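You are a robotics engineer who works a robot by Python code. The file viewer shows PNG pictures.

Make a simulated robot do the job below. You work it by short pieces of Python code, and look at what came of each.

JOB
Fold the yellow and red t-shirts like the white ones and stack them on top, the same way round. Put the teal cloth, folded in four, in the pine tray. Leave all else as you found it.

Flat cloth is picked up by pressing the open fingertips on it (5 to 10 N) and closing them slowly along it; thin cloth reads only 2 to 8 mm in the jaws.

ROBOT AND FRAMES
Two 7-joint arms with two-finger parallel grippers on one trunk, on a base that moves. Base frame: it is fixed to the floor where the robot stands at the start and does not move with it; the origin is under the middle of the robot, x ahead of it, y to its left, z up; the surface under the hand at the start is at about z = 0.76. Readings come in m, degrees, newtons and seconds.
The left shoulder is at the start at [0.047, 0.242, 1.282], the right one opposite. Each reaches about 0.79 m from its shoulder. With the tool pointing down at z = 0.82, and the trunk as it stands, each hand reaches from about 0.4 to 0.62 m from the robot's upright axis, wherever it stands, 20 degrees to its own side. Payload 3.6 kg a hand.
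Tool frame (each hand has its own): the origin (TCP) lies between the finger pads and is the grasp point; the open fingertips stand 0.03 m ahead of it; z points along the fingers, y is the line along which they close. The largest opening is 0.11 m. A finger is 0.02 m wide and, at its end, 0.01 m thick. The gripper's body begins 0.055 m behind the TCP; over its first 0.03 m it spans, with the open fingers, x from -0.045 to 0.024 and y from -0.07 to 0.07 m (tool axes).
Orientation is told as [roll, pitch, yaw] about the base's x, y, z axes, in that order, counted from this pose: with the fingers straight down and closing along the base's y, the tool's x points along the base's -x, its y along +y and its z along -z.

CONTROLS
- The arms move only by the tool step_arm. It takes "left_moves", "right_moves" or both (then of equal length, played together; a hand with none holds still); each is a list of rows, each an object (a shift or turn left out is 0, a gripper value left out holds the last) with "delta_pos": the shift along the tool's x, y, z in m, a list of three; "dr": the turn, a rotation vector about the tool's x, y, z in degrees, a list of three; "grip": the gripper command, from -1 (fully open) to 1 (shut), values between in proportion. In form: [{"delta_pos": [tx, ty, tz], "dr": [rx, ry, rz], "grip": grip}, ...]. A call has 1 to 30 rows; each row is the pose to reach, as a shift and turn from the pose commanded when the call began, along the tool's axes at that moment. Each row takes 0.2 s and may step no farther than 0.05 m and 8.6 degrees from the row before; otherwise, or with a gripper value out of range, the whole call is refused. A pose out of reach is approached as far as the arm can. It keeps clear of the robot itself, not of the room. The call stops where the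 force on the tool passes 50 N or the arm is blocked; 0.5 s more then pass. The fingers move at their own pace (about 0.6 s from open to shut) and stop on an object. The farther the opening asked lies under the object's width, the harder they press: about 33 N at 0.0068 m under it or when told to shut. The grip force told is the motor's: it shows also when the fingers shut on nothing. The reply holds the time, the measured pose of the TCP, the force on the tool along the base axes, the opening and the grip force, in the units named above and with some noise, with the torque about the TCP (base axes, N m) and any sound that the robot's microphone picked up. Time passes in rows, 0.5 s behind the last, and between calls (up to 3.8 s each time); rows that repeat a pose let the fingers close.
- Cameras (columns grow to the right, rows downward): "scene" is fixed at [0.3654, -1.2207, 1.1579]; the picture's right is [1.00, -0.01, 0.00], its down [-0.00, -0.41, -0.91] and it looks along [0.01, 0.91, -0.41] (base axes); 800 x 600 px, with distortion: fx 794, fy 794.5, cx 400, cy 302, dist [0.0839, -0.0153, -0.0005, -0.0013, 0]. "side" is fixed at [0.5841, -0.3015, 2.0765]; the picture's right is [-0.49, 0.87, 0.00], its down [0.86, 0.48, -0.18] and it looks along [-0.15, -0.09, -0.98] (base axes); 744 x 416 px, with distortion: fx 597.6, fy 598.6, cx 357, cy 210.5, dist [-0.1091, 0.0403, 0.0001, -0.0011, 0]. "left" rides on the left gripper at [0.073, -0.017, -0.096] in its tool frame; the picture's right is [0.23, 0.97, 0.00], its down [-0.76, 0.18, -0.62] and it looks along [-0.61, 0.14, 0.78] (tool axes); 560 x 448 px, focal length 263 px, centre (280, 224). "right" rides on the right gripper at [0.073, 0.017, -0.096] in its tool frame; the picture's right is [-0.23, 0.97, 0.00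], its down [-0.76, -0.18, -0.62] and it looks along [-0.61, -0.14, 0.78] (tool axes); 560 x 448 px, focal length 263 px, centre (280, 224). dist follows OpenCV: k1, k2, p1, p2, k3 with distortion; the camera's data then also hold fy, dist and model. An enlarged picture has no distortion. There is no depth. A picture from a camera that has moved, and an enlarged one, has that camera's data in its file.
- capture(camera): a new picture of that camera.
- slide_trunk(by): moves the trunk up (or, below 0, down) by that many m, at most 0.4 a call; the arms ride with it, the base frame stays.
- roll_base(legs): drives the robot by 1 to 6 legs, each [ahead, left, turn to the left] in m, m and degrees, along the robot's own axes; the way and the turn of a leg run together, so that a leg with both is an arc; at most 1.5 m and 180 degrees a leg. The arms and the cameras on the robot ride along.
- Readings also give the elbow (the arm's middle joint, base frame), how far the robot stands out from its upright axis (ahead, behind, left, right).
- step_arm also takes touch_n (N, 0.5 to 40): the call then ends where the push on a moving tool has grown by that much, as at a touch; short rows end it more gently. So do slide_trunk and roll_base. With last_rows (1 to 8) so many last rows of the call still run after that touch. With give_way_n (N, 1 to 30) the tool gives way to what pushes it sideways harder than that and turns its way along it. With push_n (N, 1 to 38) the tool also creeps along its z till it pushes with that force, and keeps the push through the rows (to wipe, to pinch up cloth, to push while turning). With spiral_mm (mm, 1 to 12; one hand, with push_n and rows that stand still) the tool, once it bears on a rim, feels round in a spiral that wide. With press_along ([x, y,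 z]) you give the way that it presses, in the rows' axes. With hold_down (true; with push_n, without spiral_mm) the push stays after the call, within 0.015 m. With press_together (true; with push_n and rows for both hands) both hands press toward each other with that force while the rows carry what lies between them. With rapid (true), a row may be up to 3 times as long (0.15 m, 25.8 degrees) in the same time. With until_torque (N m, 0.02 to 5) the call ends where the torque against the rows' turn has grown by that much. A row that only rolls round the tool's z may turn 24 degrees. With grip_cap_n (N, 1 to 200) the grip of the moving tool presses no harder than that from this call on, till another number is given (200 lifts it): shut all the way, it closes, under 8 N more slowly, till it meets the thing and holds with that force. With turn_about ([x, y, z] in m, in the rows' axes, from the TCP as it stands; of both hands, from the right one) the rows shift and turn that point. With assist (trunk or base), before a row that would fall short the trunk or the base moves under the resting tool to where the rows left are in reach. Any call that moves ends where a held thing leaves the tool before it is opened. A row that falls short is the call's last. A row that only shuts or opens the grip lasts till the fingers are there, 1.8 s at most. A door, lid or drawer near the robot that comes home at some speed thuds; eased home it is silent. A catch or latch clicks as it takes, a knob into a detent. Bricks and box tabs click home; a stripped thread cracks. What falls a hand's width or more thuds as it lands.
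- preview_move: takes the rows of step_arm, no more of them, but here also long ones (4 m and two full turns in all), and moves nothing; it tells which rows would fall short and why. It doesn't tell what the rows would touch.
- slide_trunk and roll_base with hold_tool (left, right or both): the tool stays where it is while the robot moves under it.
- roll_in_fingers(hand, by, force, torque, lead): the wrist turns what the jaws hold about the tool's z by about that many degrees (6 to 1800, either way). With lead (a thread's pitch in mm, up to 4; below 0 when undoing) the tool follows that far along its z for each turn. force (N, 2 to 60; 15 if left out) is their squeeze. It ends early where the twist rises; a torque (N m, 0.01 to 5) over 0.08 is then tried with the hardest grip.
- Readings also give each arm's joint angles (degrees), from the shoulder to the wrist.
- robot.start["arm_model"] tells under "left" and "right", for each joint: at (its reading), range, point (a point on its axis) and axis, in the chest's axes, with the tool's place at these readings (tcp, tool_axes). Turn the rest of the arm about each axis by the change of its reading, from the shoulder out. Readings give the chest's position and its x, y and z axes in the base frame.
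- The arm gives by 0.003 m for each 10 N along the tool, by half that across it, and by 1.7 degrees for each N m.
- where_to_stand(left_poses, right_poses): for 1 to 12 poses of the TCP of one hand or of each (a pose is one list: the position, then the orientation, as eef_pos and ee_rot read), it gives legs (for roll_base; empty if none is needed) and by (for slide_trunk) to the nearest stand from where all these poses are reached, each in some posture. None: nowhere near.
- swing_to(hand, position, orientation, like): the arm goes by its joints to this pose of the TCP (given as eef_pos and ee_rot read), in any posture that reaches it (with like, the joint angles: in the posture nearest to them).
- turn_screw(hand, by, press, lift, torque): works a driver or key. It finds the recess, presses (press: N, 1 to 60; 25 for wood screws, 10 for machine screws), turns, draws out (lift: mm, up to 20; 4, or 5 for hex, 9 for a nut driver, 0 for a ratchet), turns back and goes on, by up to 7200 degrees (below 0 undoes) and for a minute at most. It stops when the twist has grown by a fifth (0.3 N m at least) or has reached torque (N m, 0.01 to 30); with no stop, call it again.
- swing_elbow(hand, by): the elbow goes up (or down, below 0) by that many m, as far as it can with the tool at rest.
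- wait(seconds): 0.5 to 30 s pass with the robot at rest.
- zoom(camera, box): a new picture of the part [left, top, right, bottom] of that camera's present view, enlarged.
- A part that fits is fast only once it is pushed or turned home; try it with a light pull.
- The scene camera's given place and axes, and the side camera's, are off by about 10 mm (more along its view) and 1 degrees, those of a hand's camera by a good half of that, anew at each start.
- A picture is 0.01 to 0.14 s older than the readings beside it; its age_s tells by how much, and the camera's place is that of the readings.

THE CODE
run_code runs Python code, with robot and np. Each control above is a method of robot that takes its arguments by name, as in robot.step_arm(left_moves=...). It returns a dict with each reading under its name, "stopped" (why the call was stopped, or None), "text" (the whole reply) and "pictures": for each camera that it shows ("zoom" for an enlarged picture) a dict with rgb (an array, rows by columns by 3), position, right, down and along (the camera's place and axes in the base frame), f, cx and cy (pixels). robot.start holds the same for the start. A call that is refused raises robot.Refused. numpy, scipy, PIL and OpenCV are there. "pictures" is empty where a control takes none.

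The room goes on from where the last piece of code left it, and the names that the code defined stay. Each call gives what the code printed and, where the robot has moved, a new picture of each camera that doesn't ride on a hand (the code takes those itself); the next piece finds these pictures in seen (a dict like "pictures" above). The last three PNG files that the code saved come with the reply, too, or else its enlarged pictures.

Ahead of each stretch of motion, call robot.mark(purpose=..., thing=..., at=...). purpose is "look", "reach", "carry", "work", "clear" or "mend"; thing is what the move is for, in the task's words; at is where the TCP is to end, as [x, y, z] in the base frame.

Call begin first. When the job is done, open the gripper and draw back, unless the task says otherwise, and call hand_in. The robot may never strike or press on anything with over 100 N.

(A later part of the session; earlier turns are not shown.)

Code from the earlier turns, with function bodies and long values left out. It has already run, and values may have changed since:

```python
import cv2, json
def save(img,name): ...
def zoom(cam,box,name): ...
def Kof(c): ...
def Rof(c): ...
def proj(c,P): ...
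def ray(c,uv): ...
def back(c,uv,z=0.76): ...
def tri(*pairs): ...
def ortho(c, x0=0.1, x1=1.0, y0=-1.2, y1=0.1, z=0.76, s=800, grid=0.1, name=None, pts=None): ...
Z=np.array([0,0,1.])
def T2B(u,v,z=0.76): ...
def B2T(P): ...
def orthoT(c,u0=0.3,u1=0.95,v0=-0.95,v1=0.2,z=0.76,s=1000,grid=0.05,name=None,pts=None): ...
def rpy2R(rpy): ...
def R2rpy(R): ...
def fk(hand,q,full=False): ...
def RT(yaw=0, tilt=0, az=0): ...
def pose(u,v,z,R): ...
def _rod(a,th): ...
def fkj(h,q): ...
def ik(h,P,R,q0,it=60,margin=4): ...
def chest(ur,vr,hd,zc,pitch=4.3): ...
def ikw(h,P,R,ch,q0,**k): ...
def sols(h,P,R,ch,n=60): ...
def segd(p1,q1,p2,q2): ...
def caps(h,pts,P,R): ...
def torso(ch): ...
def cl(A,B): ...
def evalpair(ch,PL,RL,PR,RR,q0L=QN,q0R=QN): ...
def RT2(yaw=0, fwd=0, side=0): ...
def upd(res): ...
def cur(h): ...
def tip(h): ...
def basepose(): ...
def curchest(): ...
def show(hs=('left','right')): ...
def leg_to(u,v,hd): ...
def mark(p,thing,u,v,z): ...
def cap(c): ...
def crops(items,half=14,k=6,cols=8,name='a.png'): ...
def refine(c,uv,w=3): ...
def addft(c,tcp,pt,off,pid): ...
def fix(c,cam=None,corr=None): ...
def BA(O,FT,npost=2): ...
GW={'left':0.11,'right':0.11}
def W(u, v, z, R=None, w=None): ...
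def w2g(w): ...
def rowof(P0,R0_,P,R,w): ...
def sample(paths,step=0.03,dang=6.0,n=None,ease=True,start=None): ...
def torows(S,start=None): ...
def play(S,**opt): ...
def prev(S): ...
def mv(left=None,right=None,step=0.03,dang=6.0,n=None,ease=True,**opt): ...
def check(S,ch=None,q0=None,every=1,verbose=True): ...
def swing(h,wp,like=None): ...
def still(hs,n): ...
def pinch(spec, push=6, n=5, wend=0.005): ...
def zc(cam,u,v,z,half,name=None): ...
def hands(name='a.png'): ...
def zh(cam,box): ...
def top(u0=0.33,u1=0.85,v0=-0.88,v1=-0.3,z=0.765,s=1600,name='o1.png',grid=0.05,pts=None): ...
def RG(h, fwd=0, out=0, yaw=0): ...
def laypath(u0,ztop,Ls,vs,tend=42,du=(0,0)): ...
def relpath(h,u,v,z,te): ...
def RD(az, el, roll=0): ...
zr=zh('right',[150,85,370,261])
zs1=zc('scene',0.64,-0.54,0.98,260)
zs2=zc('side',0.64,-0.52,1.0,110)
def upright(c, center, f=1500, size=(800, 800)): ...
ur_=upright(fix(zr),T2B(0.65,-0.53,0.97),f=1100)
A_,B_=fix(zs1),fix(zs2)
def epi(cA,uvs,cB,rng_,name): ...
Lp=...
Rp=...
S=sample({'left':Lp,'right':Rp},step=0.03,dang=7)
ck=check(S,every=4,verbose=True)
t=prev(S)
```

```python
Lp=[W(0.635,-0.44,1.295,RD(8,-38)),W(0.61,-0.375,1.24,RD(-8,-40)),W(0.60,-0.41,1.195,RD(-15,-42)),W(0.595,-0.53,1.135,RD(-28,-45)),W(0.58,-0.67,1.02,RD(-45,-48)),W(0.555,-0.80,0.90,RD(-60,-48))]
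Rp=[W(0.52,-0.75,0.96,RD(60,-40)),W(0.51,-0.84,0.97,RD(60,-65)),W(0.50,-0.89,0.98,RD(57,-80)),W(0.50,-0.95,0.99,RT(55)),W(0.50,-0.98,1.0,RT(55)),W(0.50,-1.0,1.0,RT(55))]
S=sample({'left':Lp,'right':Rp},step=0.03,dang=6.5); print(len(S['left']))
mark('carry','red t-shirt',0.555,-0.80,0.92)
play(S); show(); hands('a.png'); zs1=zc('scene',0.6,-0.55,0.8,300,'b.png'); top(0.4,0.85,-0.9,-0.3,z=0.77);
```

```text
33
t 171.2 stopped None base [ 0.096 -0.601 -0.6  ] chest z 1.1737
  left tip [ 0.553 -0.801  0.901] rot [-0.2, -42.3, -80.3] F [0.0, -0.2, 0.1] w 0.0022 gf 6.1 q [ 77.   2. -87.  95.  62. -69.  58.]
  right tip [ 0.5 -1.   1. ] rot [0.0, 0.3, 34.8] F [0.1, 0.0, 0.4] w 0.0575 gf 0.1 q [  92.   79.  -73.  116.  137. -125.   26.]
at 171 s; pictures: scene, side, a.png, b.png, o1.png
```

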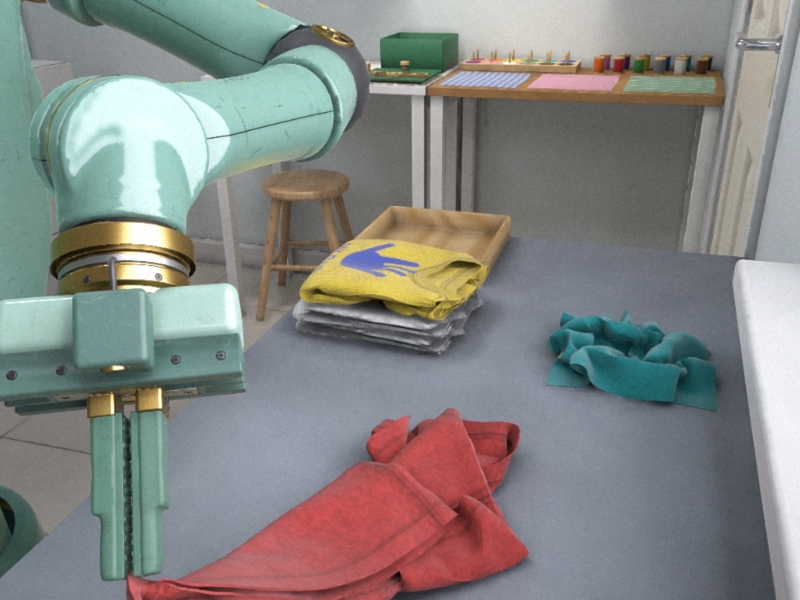

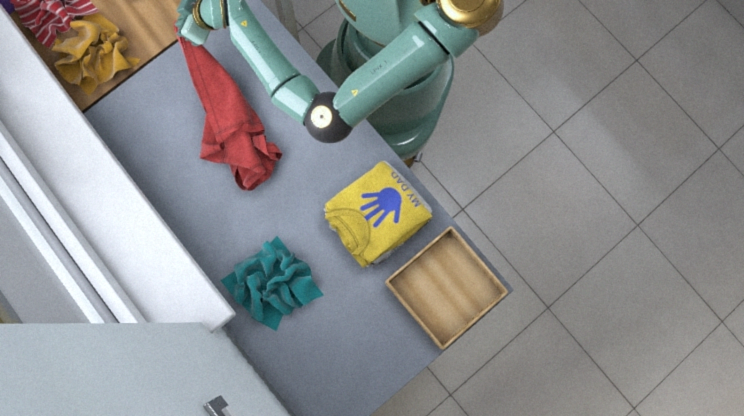

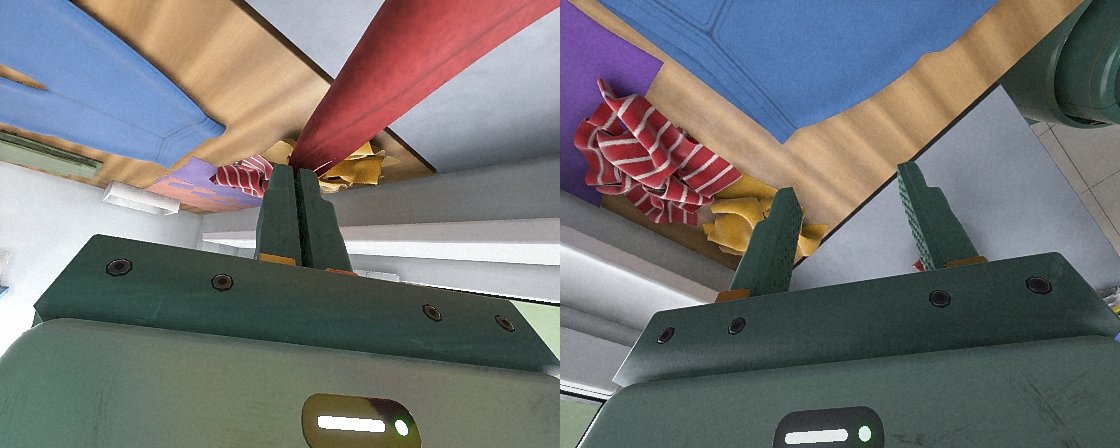

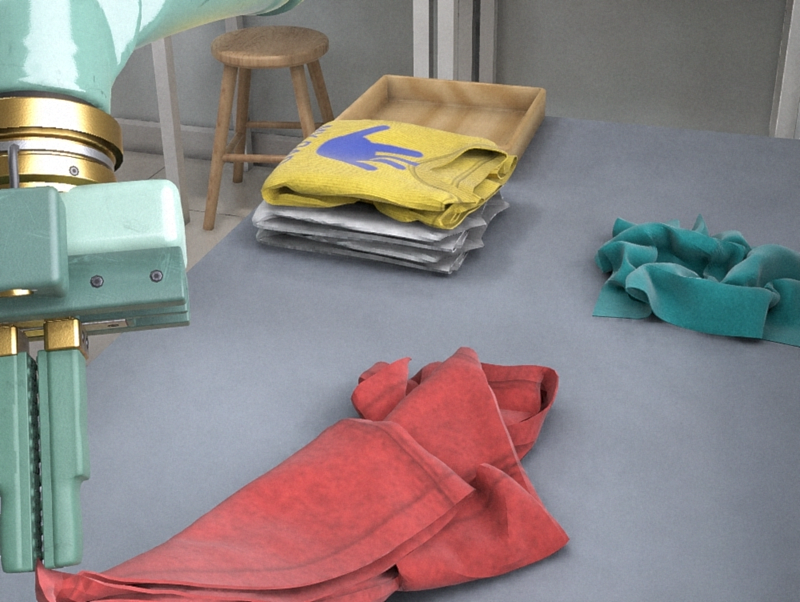

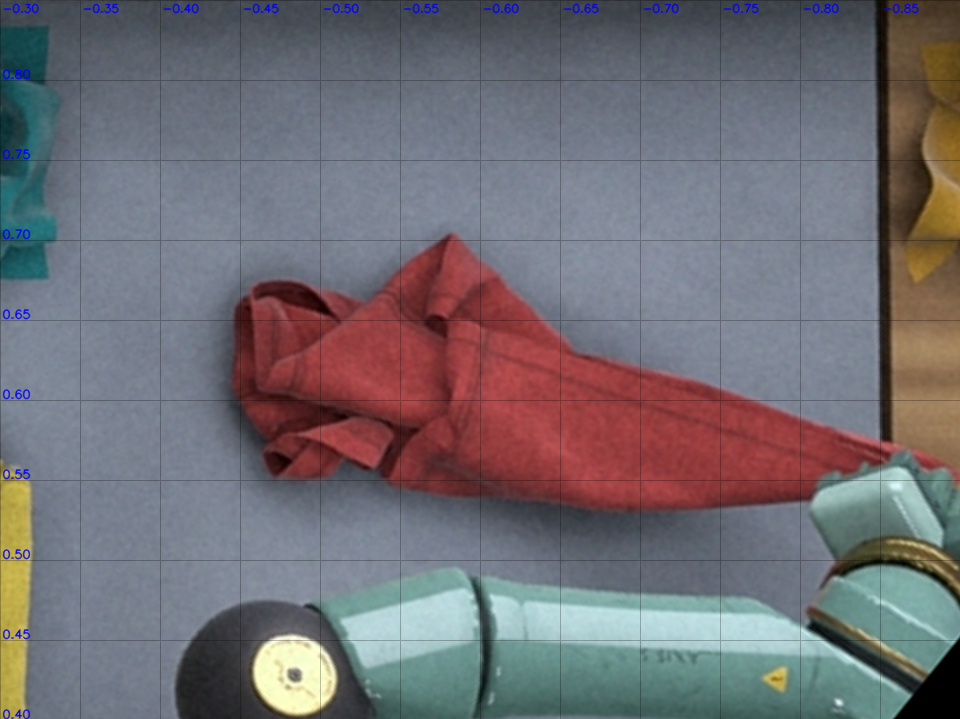

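```python
zs1=zc('scene',0.63,-0.55,0.78,135,'b.png'); top(0.51,0.73,-0.68,-0.42,z=0.775,s=4000,grid=0.02);
```

```text
at 171 s; pictures: b.png, o1.png
```

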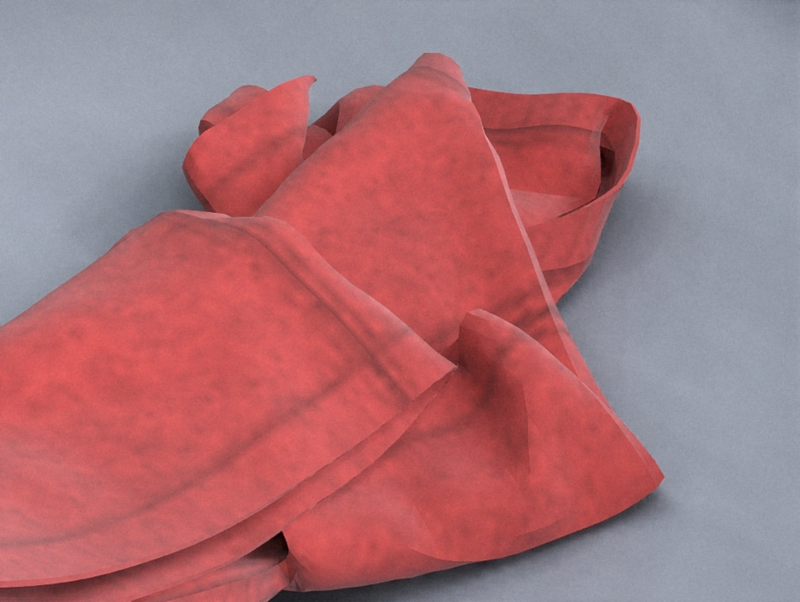

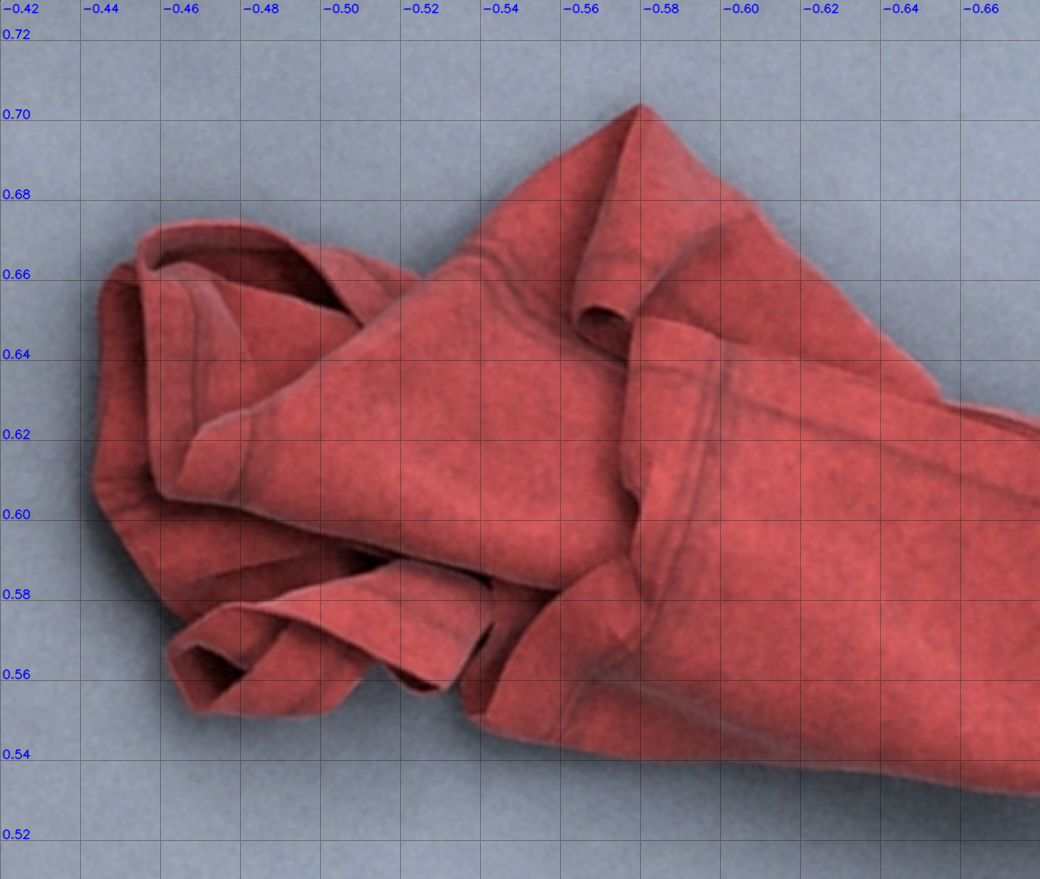

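```python
zl=zh('left',[260,20,470,188]); save(zl['rgb'],'a.png')
zs1=zc('scene',0.56,-0.76,0.86,150,'b.png'); zs2=zc('side',0.57,-0.75,0.86,62,'c.png')
```

```text
at 171 s; pictures: a.png, b.png, c.png
```

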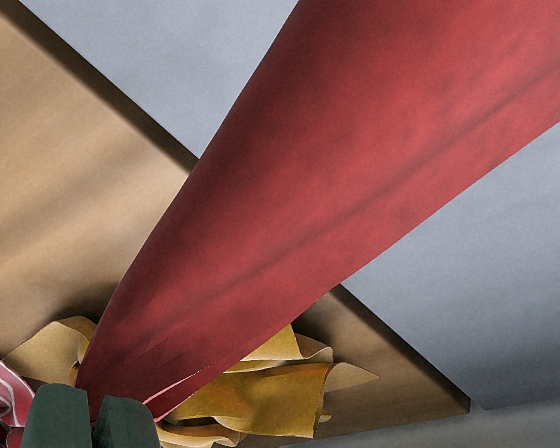

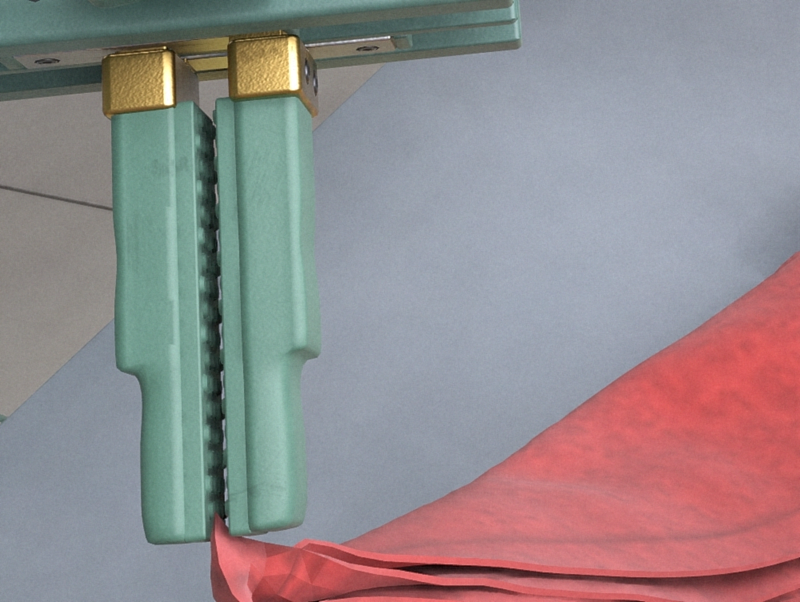

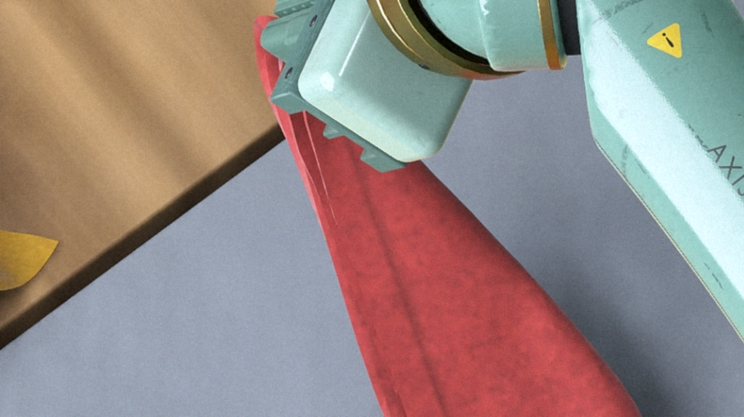

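```python
Lp=[W(0.52,-0.825,0.84,RD(-65,-50)),W(0.495,-0.835,0.785,RD(-70,-52))]
S=sample({'left':Lp},step=0.02,dang=6)
ck=check(S,every=2,verbose=False); t=prev(S); print(len(S['left']),ck,t)
if t.startswith('every row'):
    play(S); show(['left'])
    mark('clear','red t-shirt',0.50,-0.45,0.98)
    P,R=cur('left')
    S={'left':[(P,R,0.034),(P,R,0.034)]}; GW['left']=0.0
    st0={'left':(P,R)}; GW['left']=0.034
    S2=sample({'left':[W(0.495,-0.815,0.85,RD(-70,-55)),W(0.50,-0.66,0.94,RD(-65,-65)),W(0.51,-0.46,0.96,RD(-60,-75))]},step=0.035,start=st0); GW['left']=0.0
    play({'left':S['left']+S2['left']}); show()
    top(0.4,0.75,-0.9,-0.42,z=0.77,s=2200,grid=0.02); zs1=zc('scene',0.55,-0.7,0.78,260,'b.png')
```

```text
9 {'e': 0.0, 'arm': 0.165, 'tor': 0.101, 'sill': 0.266} every row is in reach
t 173.5 stopped None base [ 0.096 -0.601 -0.6  ] chest z 1.1737
  left tip [ 0.495 -0.835  0.785] rot [0.0, -38.0, -90.2] F [0.3, -0.3, 0.0] w 0.0022 gf 5.9 q [ 66.  -6. -95.  82.  56. -58.  44.]
t 178.0 stopped None base [ 0.096 -0.601 -0.6  ] chest z 1.1739
  left tip [ 0.511 -0.46   0.961] rot [-0.1, -15.0, -80.2] F [0.4, 0.0, 0.1] w 0.0342 gf 0.0 q [ 98.  52. -88. 129. 113. -92.  46.]
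  right tip [ 0.5 -1.   1. ] rot [0.0, 0.3, 34.8] F [0.3, -0.1, 0.2] w 0.0575 gf 0.0 q [  92.   79.  -73.  116.  137. -125.   26.]
at 178 s; pictures: scene, side, o1.png, b.png
```

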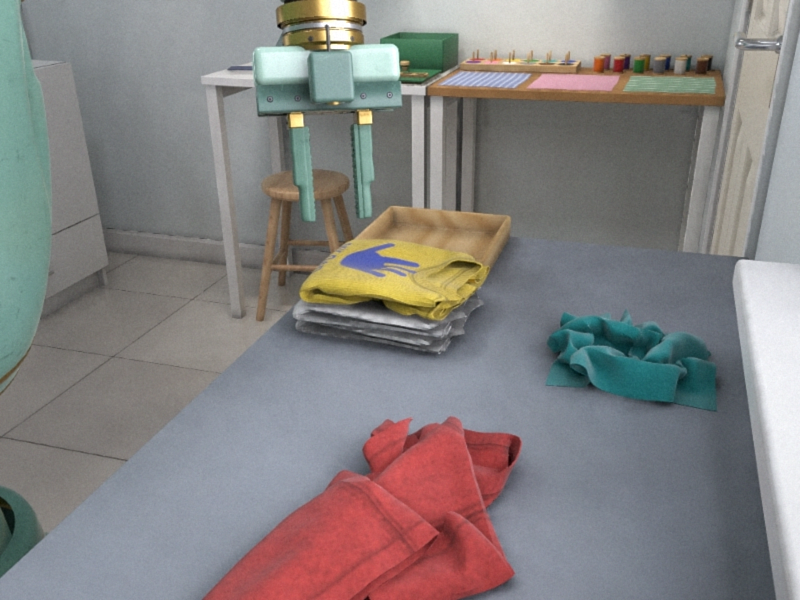

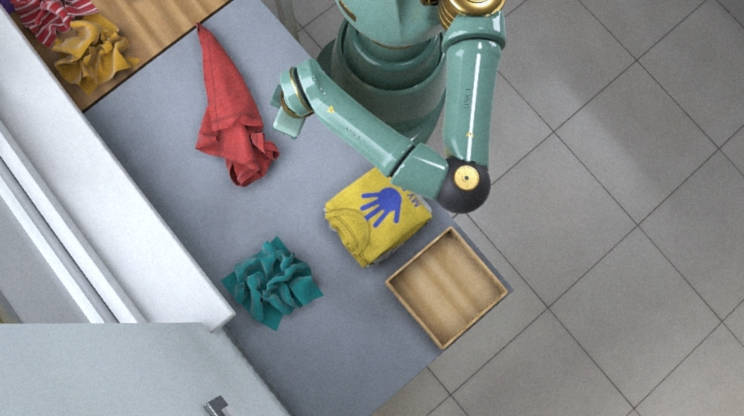

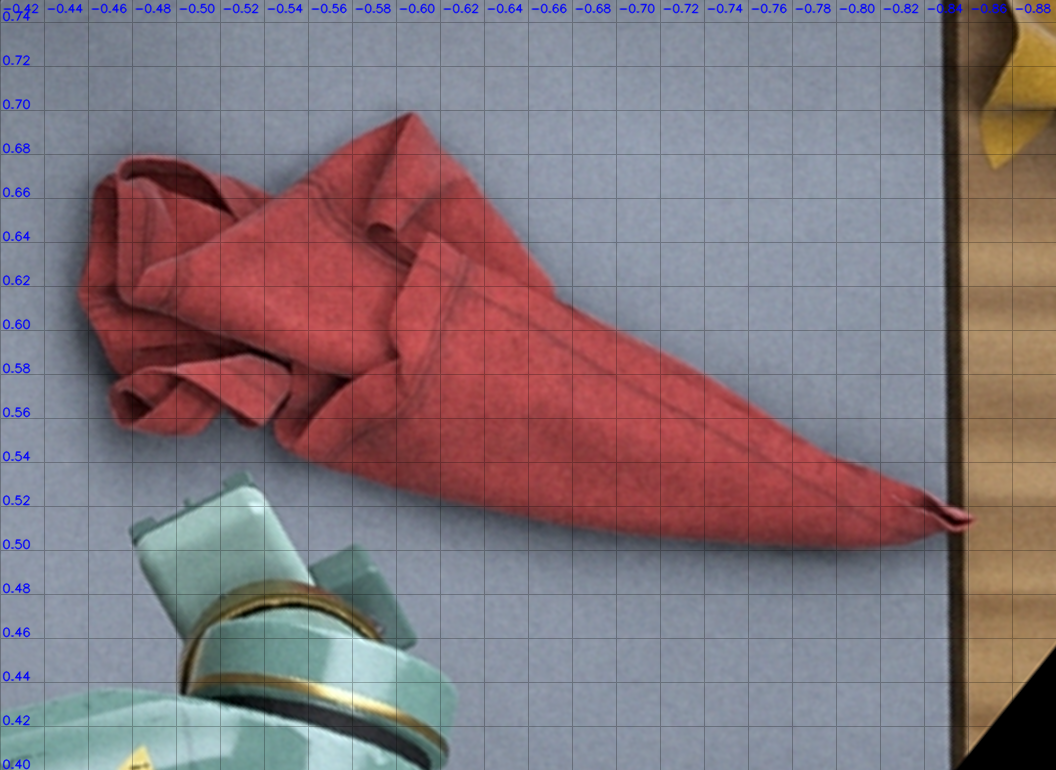

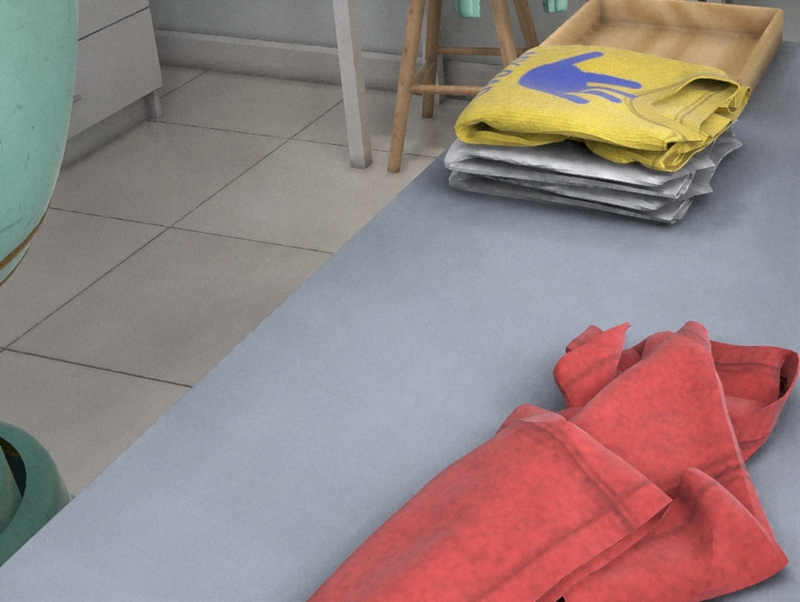

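```python
Rp=[W(0.51,-0.90,0.92,RT(68),0.06),W(0.518,-0.825,0.825,RT(75))]
S=sample({'right':Rp},step=0.03,dang=6)
t=prev(S); print(t)
mark('reach','red t-shirt',0.518,-0.825,0.795)
play(S); show(['right'])
zr=zh('right',[170,60,390,236]); save(np.clip(zr['rgb']*1.3,0,255),'a.png'); orthoT(fix(zr),0.46,0.6,-0.89,-0.72,z=0.77,s=5000,grid=0.01,name='o1.png');
```

```text
every row is in reach
t 180.5 stopped None base [ 0.096 -0.601 -0.6  ] chest z 1.1735
  right tip [ 0.519 -0.825  0.825] rot [0.0, 0.2, 54.6] F [0.1, -0.1, 0.2] w 0.0575 gf 0.0 q [  74.   51.  -83.  116.  102. -103.   21.]
at 181 s; pictures: scene, side, a.png, o1.png
```

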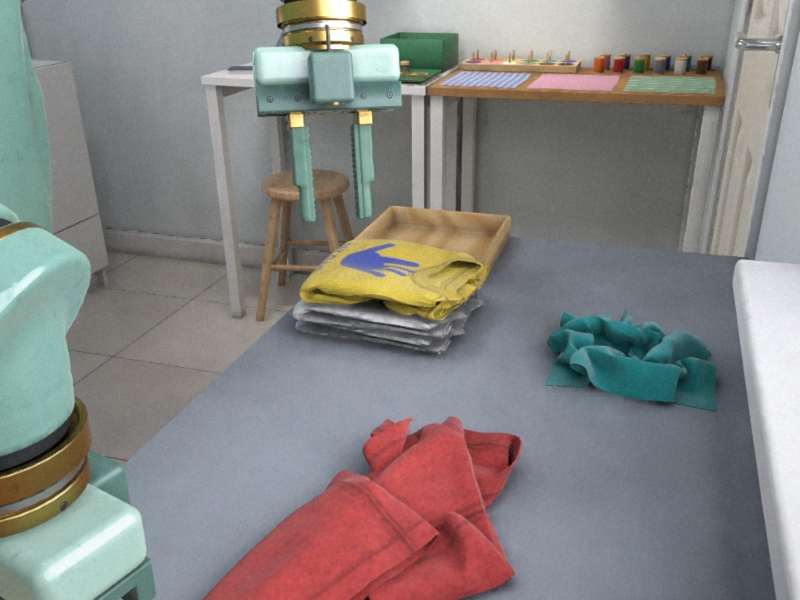

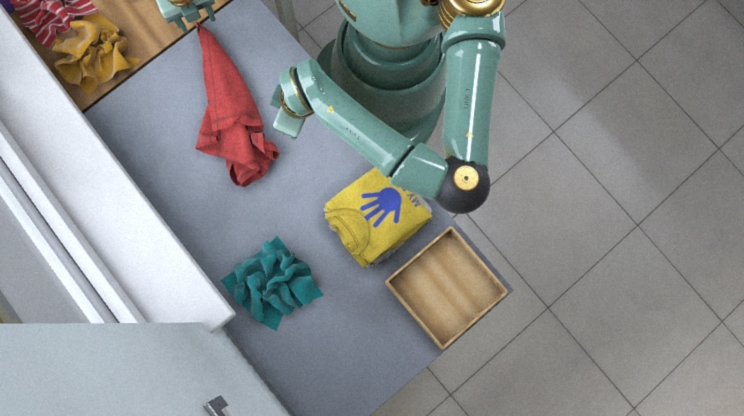

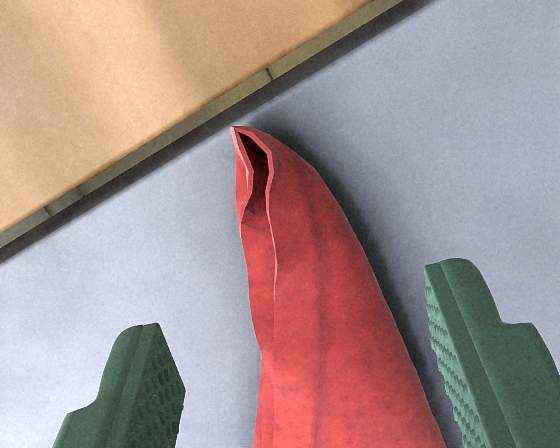

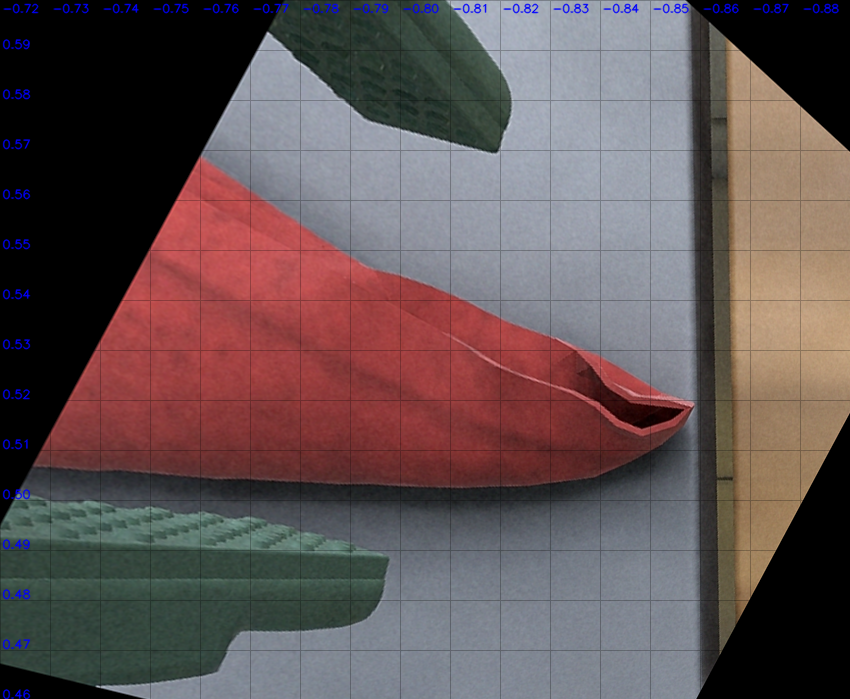

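```python
Lp=[W(0.55,-0.465,0.92,RT(-20)),W(0.592,-0.474,0.845,RT(20))]
Rp=[W(0.57,-0.80,0.87,RT(85),0.04),W(0.63,-0.76,0.89,RT(95))]
S=sample({'left':Lp,'right':Rp},step=0.03,dang=7)
ck=check(S,every=2,verbose=False); t=prev(S); print(len(S['left']),ck,t)
if t.startswith('every row'):
    mark('reach','red t-shirt',0.595,-0.478,0.795)
    play(S); show()
    zl=zh('left',[160,30,400,222]); save(np.clip(zl['rgb']*1.1,0,255),'a.png'); orthoT(fix(zl),0.54,0.66,-0.56,-0.42,z=0.77,s=6000,grid=0.01,name='o1.png'); hands('b.png')
```

```text
16 {'e': 0.0, 'arm': 0.171, 'tor': 0.136, 'sill': 0.171} every row is in reach
t 184.2 stopped None base [ 0.096 -0.601 -0.6  ] chest z 1.1735
  left tip [ 0.593 -0.474  0.845] rot [0.3, 0.2, -0.5] F [0.3, 0.2, 0.1] w 0.0342 gf 0.0 q [  97.   30. -106.   96.  112.  -87.  113.]
  right tip [ 0.63  -0.761  0.891] rot [-0.1, -0.2, 74.5] F [0.0, 0.0, 0.4] w 0.0405 gf 0.1 q [  84.   31.  -79.   89.  114. -113.   -2.]
at 184 s; pictures: scene, side, a.png, o1.png, b.png
```

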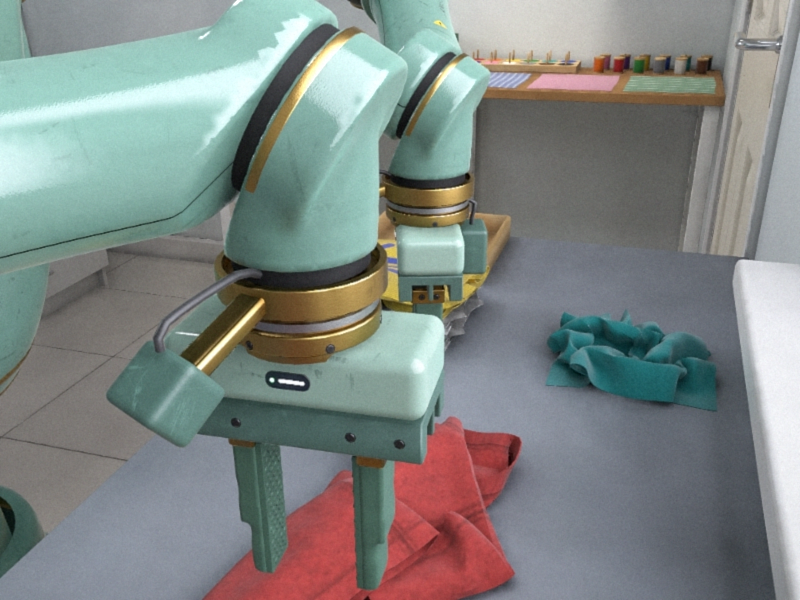

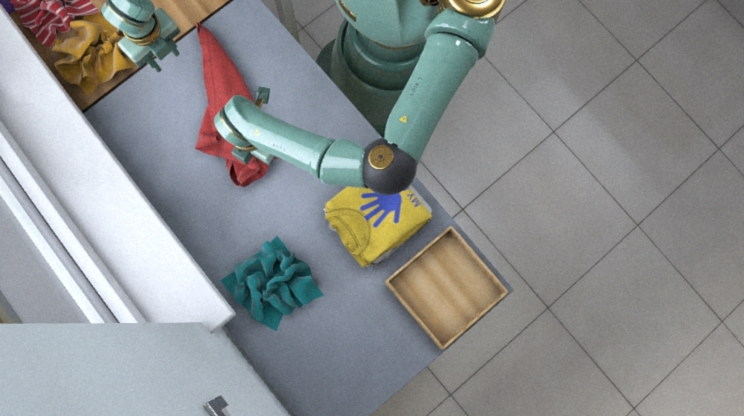

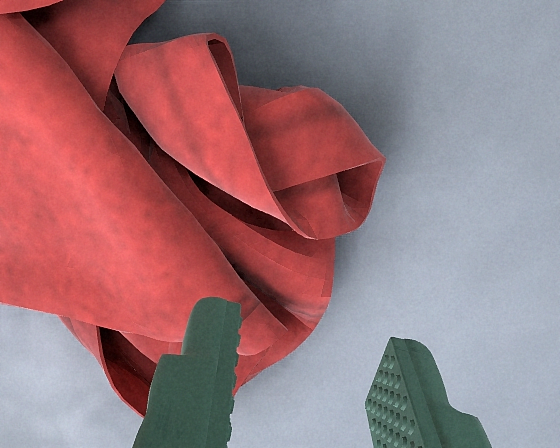

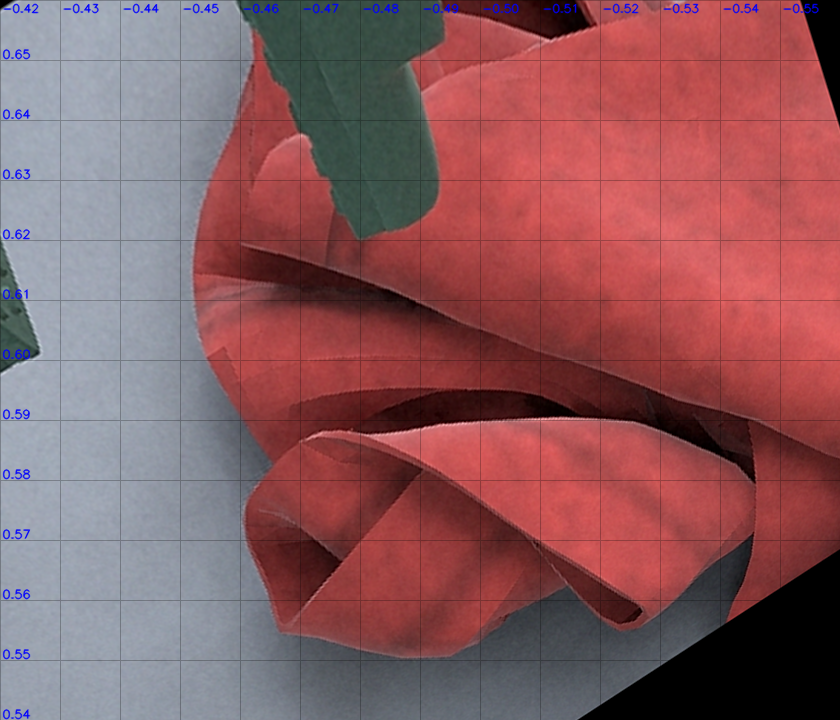

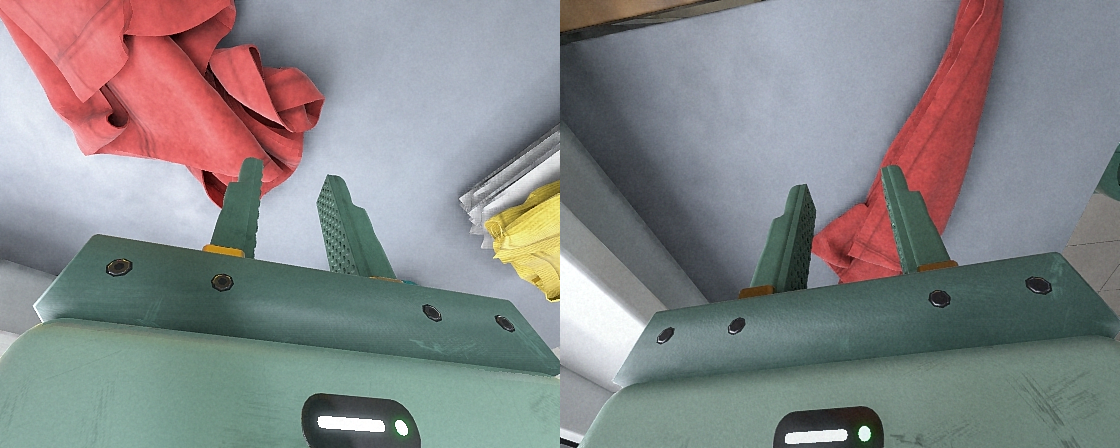

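```python
Lp=[W(0.593,-0.460,0.805,RT(8),0.034),W(0.593,-0.460,0.785,RT(5)),W(0.595,-0.471,0.774,RT(5))]
mv(left=Lp,step=0.012); 
upd(robot.step_arm(**still(['left'],6),push_n=6)); show(['left'])
z1_=zh('left',[200,90,390,242]); save(z1_['rgb'],'a.png'); zc('side',0.6,-0.48,0.78,62,'c.png');
```

```text
t 187.8 stopped None base [ 0.096 -0.601 -0.6  ] chest z 1.1735
  left tip [ 0.595 -0.471  0.765] rot [-0.4, -0.2, -15.3] F [-0.7, 0.2, 1.9] w 0.0342 gf 0.1 q [  86.   28. -105.   88.  101.  -80.   93.]
at 188 s; pictures: scene, side, a.png, c.png
```

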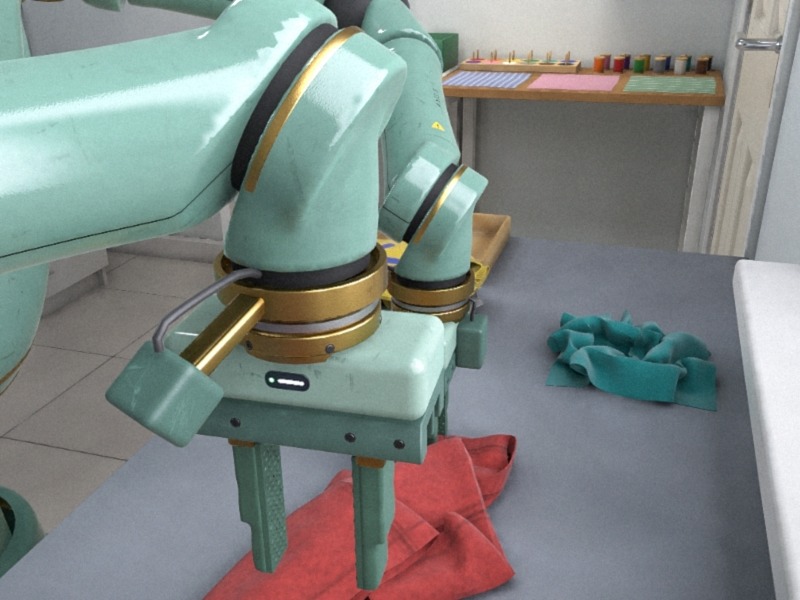

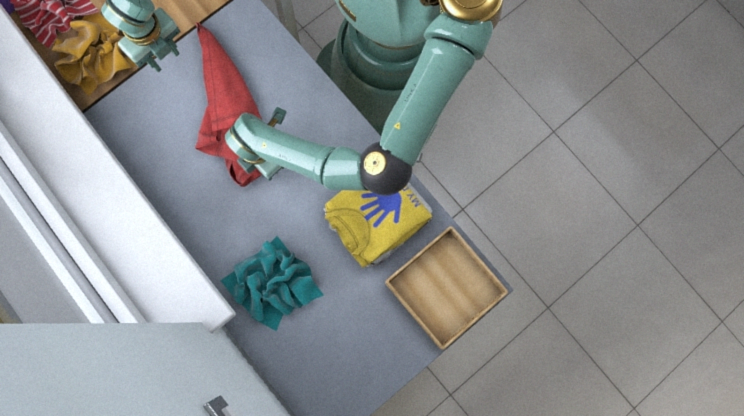

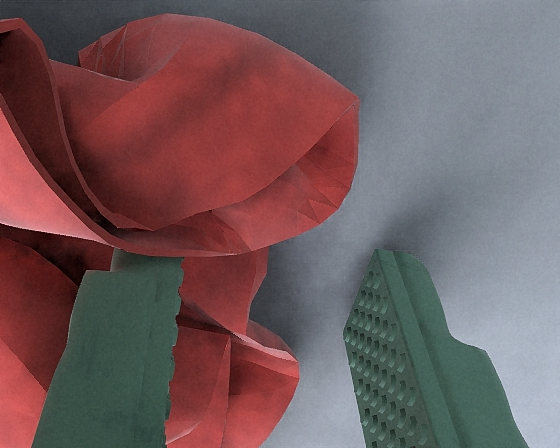

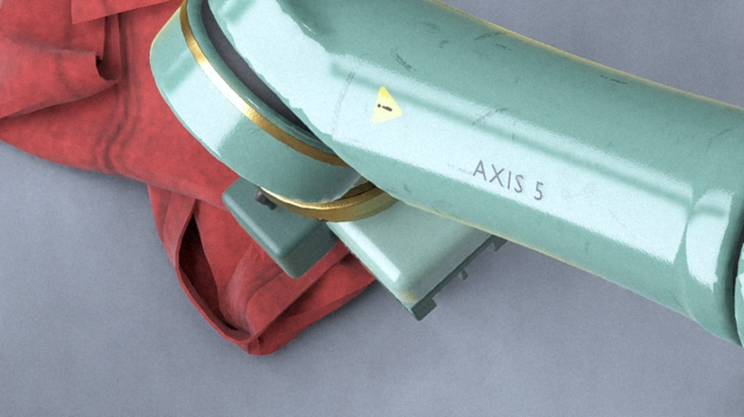

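```python
P,R=cur('left'); pinch({'left':-R[:,1]},push=6); show(['left'])
z1_=zh('left',[200,90,390,242]); save(z1_['rgb'],'a.png')
```

```text
t 189.3 stopped None base [ 0.096 -0.601 -0.6  ] chest z 1.1735
  left tip [ 0.597 -0.485  0.764] rot [-0.3, -0.4, -15.3] F [-0.6, 2.0, 6.4] w 0.003 gf 4.3 q [  86.   26. -105.   87.  101.  -81.   94.]
at 189 s; pictures: scene, side, a.png
```

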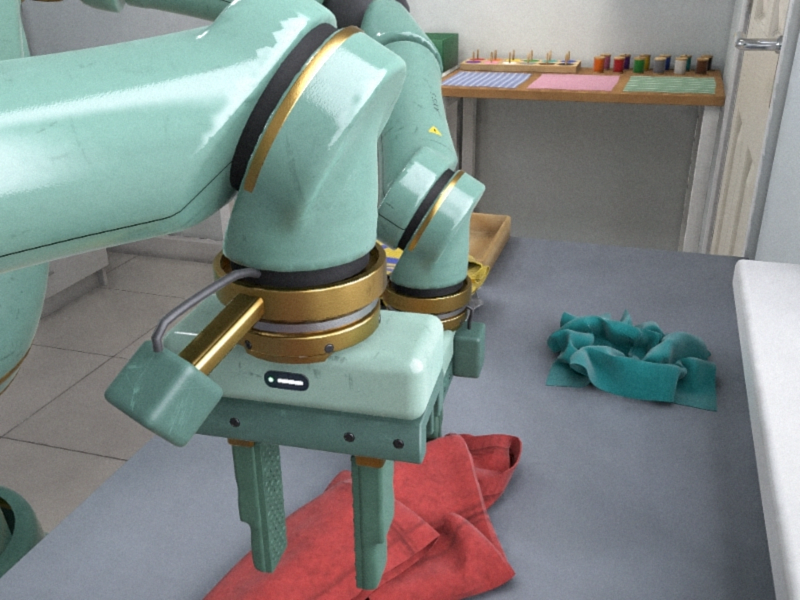

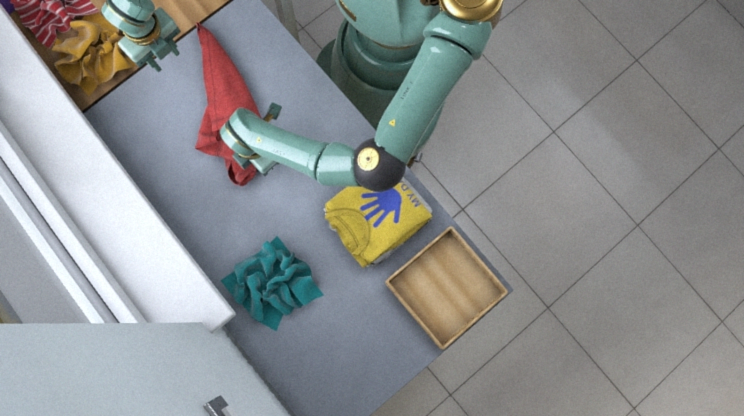

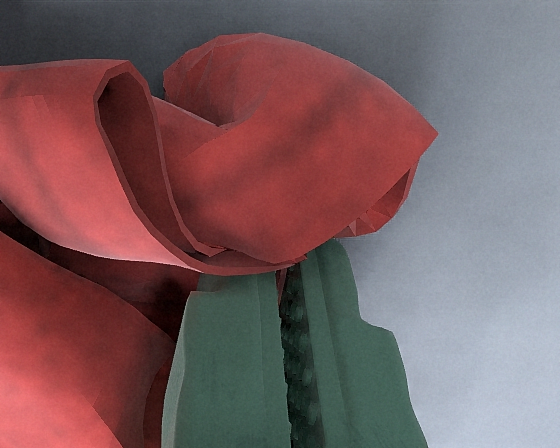

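```python
mark('work','red t-shirt',0.63,-0.39,0.89)
Lp=[W(0.60,-0.455,0.795,RT(-5)),W(0.62,-0.41,0.835,RT(-45)),W(0.635,-0.385,0.865,RG('left',0,8,10))]
S=sample({'left':Lp},step=0.02,dang=7)
ck=check(S,every=2,verbose=False); print(ck)
play(S); show(['left']); hands('a.png'); top(0.45,0.8,-0.85,-0.3,z=0.77,s=2000,grid=0.02); zs1=zc('scene',0.63,-0.48,0.80,170,'b.png')
```

```text
{'e': 0.0, 'arm': 0.183, 'tor': 0.216, 'sill': 0.153}
t 193.1 stopped None base [ 0.096 -0.601 -0.6  ] chest z 1.1734
  left tip [ 0.634 -0.386  0.863] rot [-0.3, -7.7, -100.3] F [-0.3, 0.1, -0.2] w 0.0029 gf 4.3 q [ 87.  44. -88.  91. 113. -92.  -6.]
at 194 s; pictures: scene, side, a.png, o1.png, b.png
```

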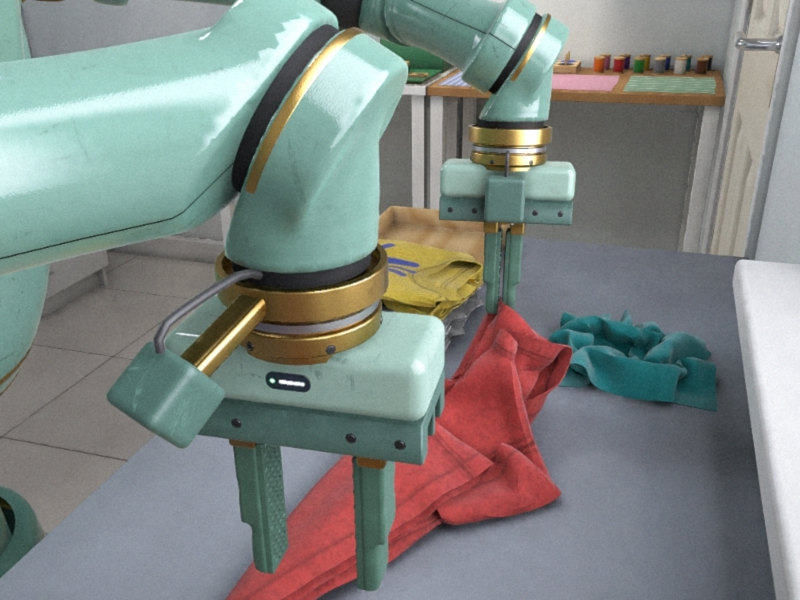

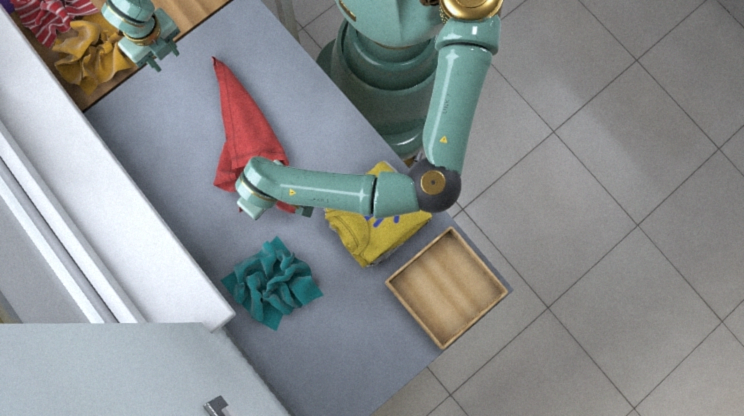

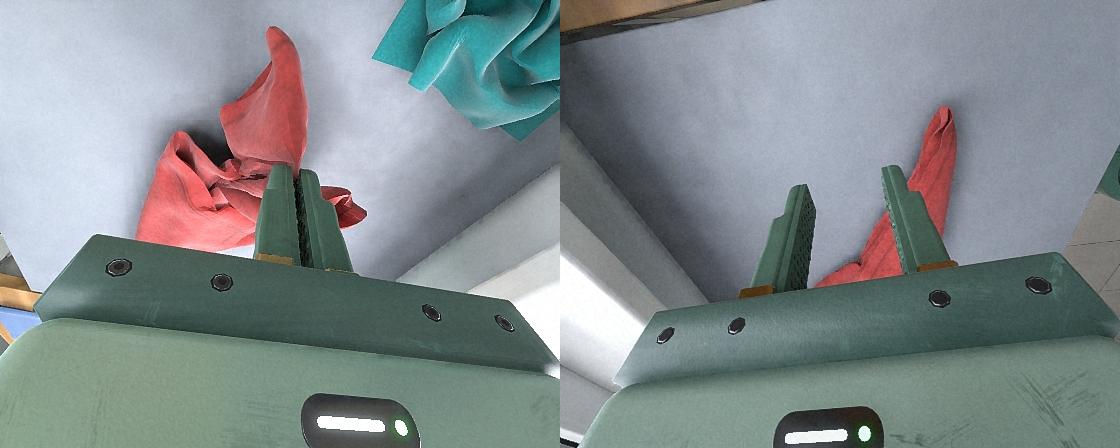

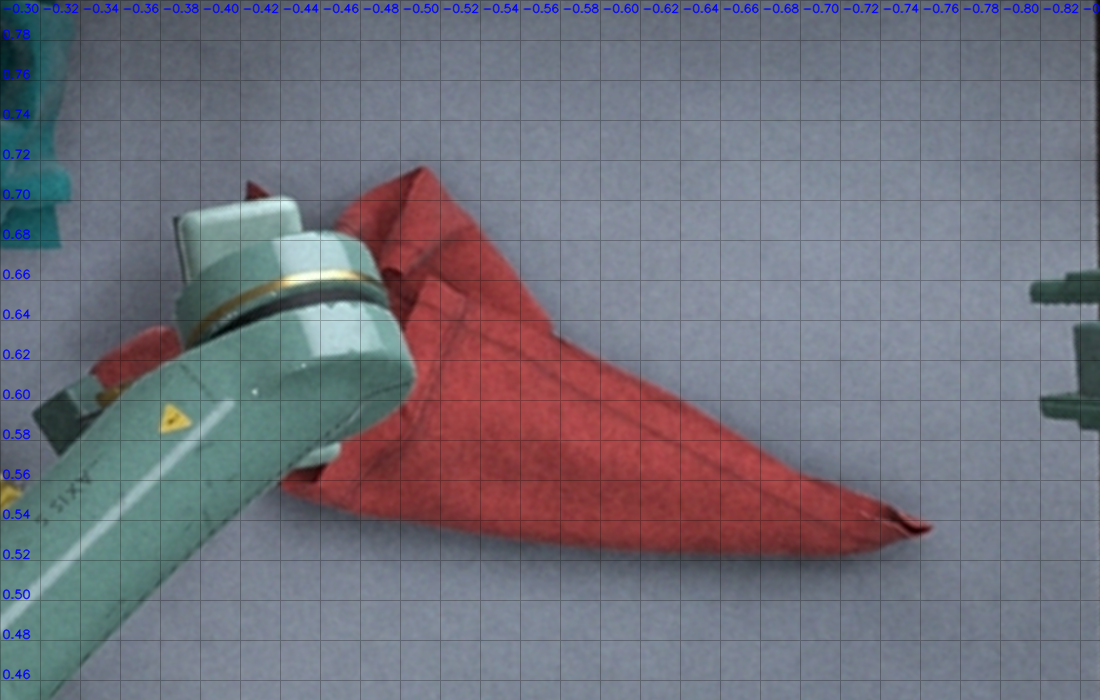

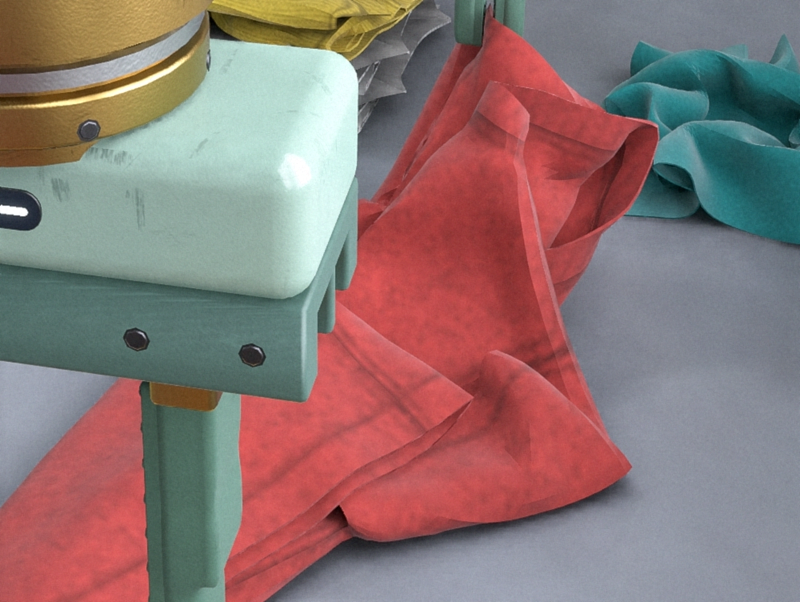

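```python
Lp=[W(0.64,-0.41,0.93,RG('left',5,12,10)),W(0.645,-0.44,1.02,RG('left',10,22,10))]
mv(left=Lp,step=0.02); show(['left']); hands('a.png'); top(0.45,0.8,-0.85,-0.3,z=0.77,s=2000,grid=0.02); zs1=zc('scene',0.64,-0.47,0.88,230,'b.png')
```

```text
t 196.2 stopped None base [ 0.096 -0.601 -0.6  ] chest z 1.1734
  left tip [ 0.645 -0.44   1.021] rot [10.9, -21.8, -104.4] F [-0.3, -0.3, -0.1] w 0.0029 gf 4.4 q [ 99.  48. -80. 102. 119. -89.  -1.]
at 198 s; pictures: scene, side, a.png, o1.png, b.png
```

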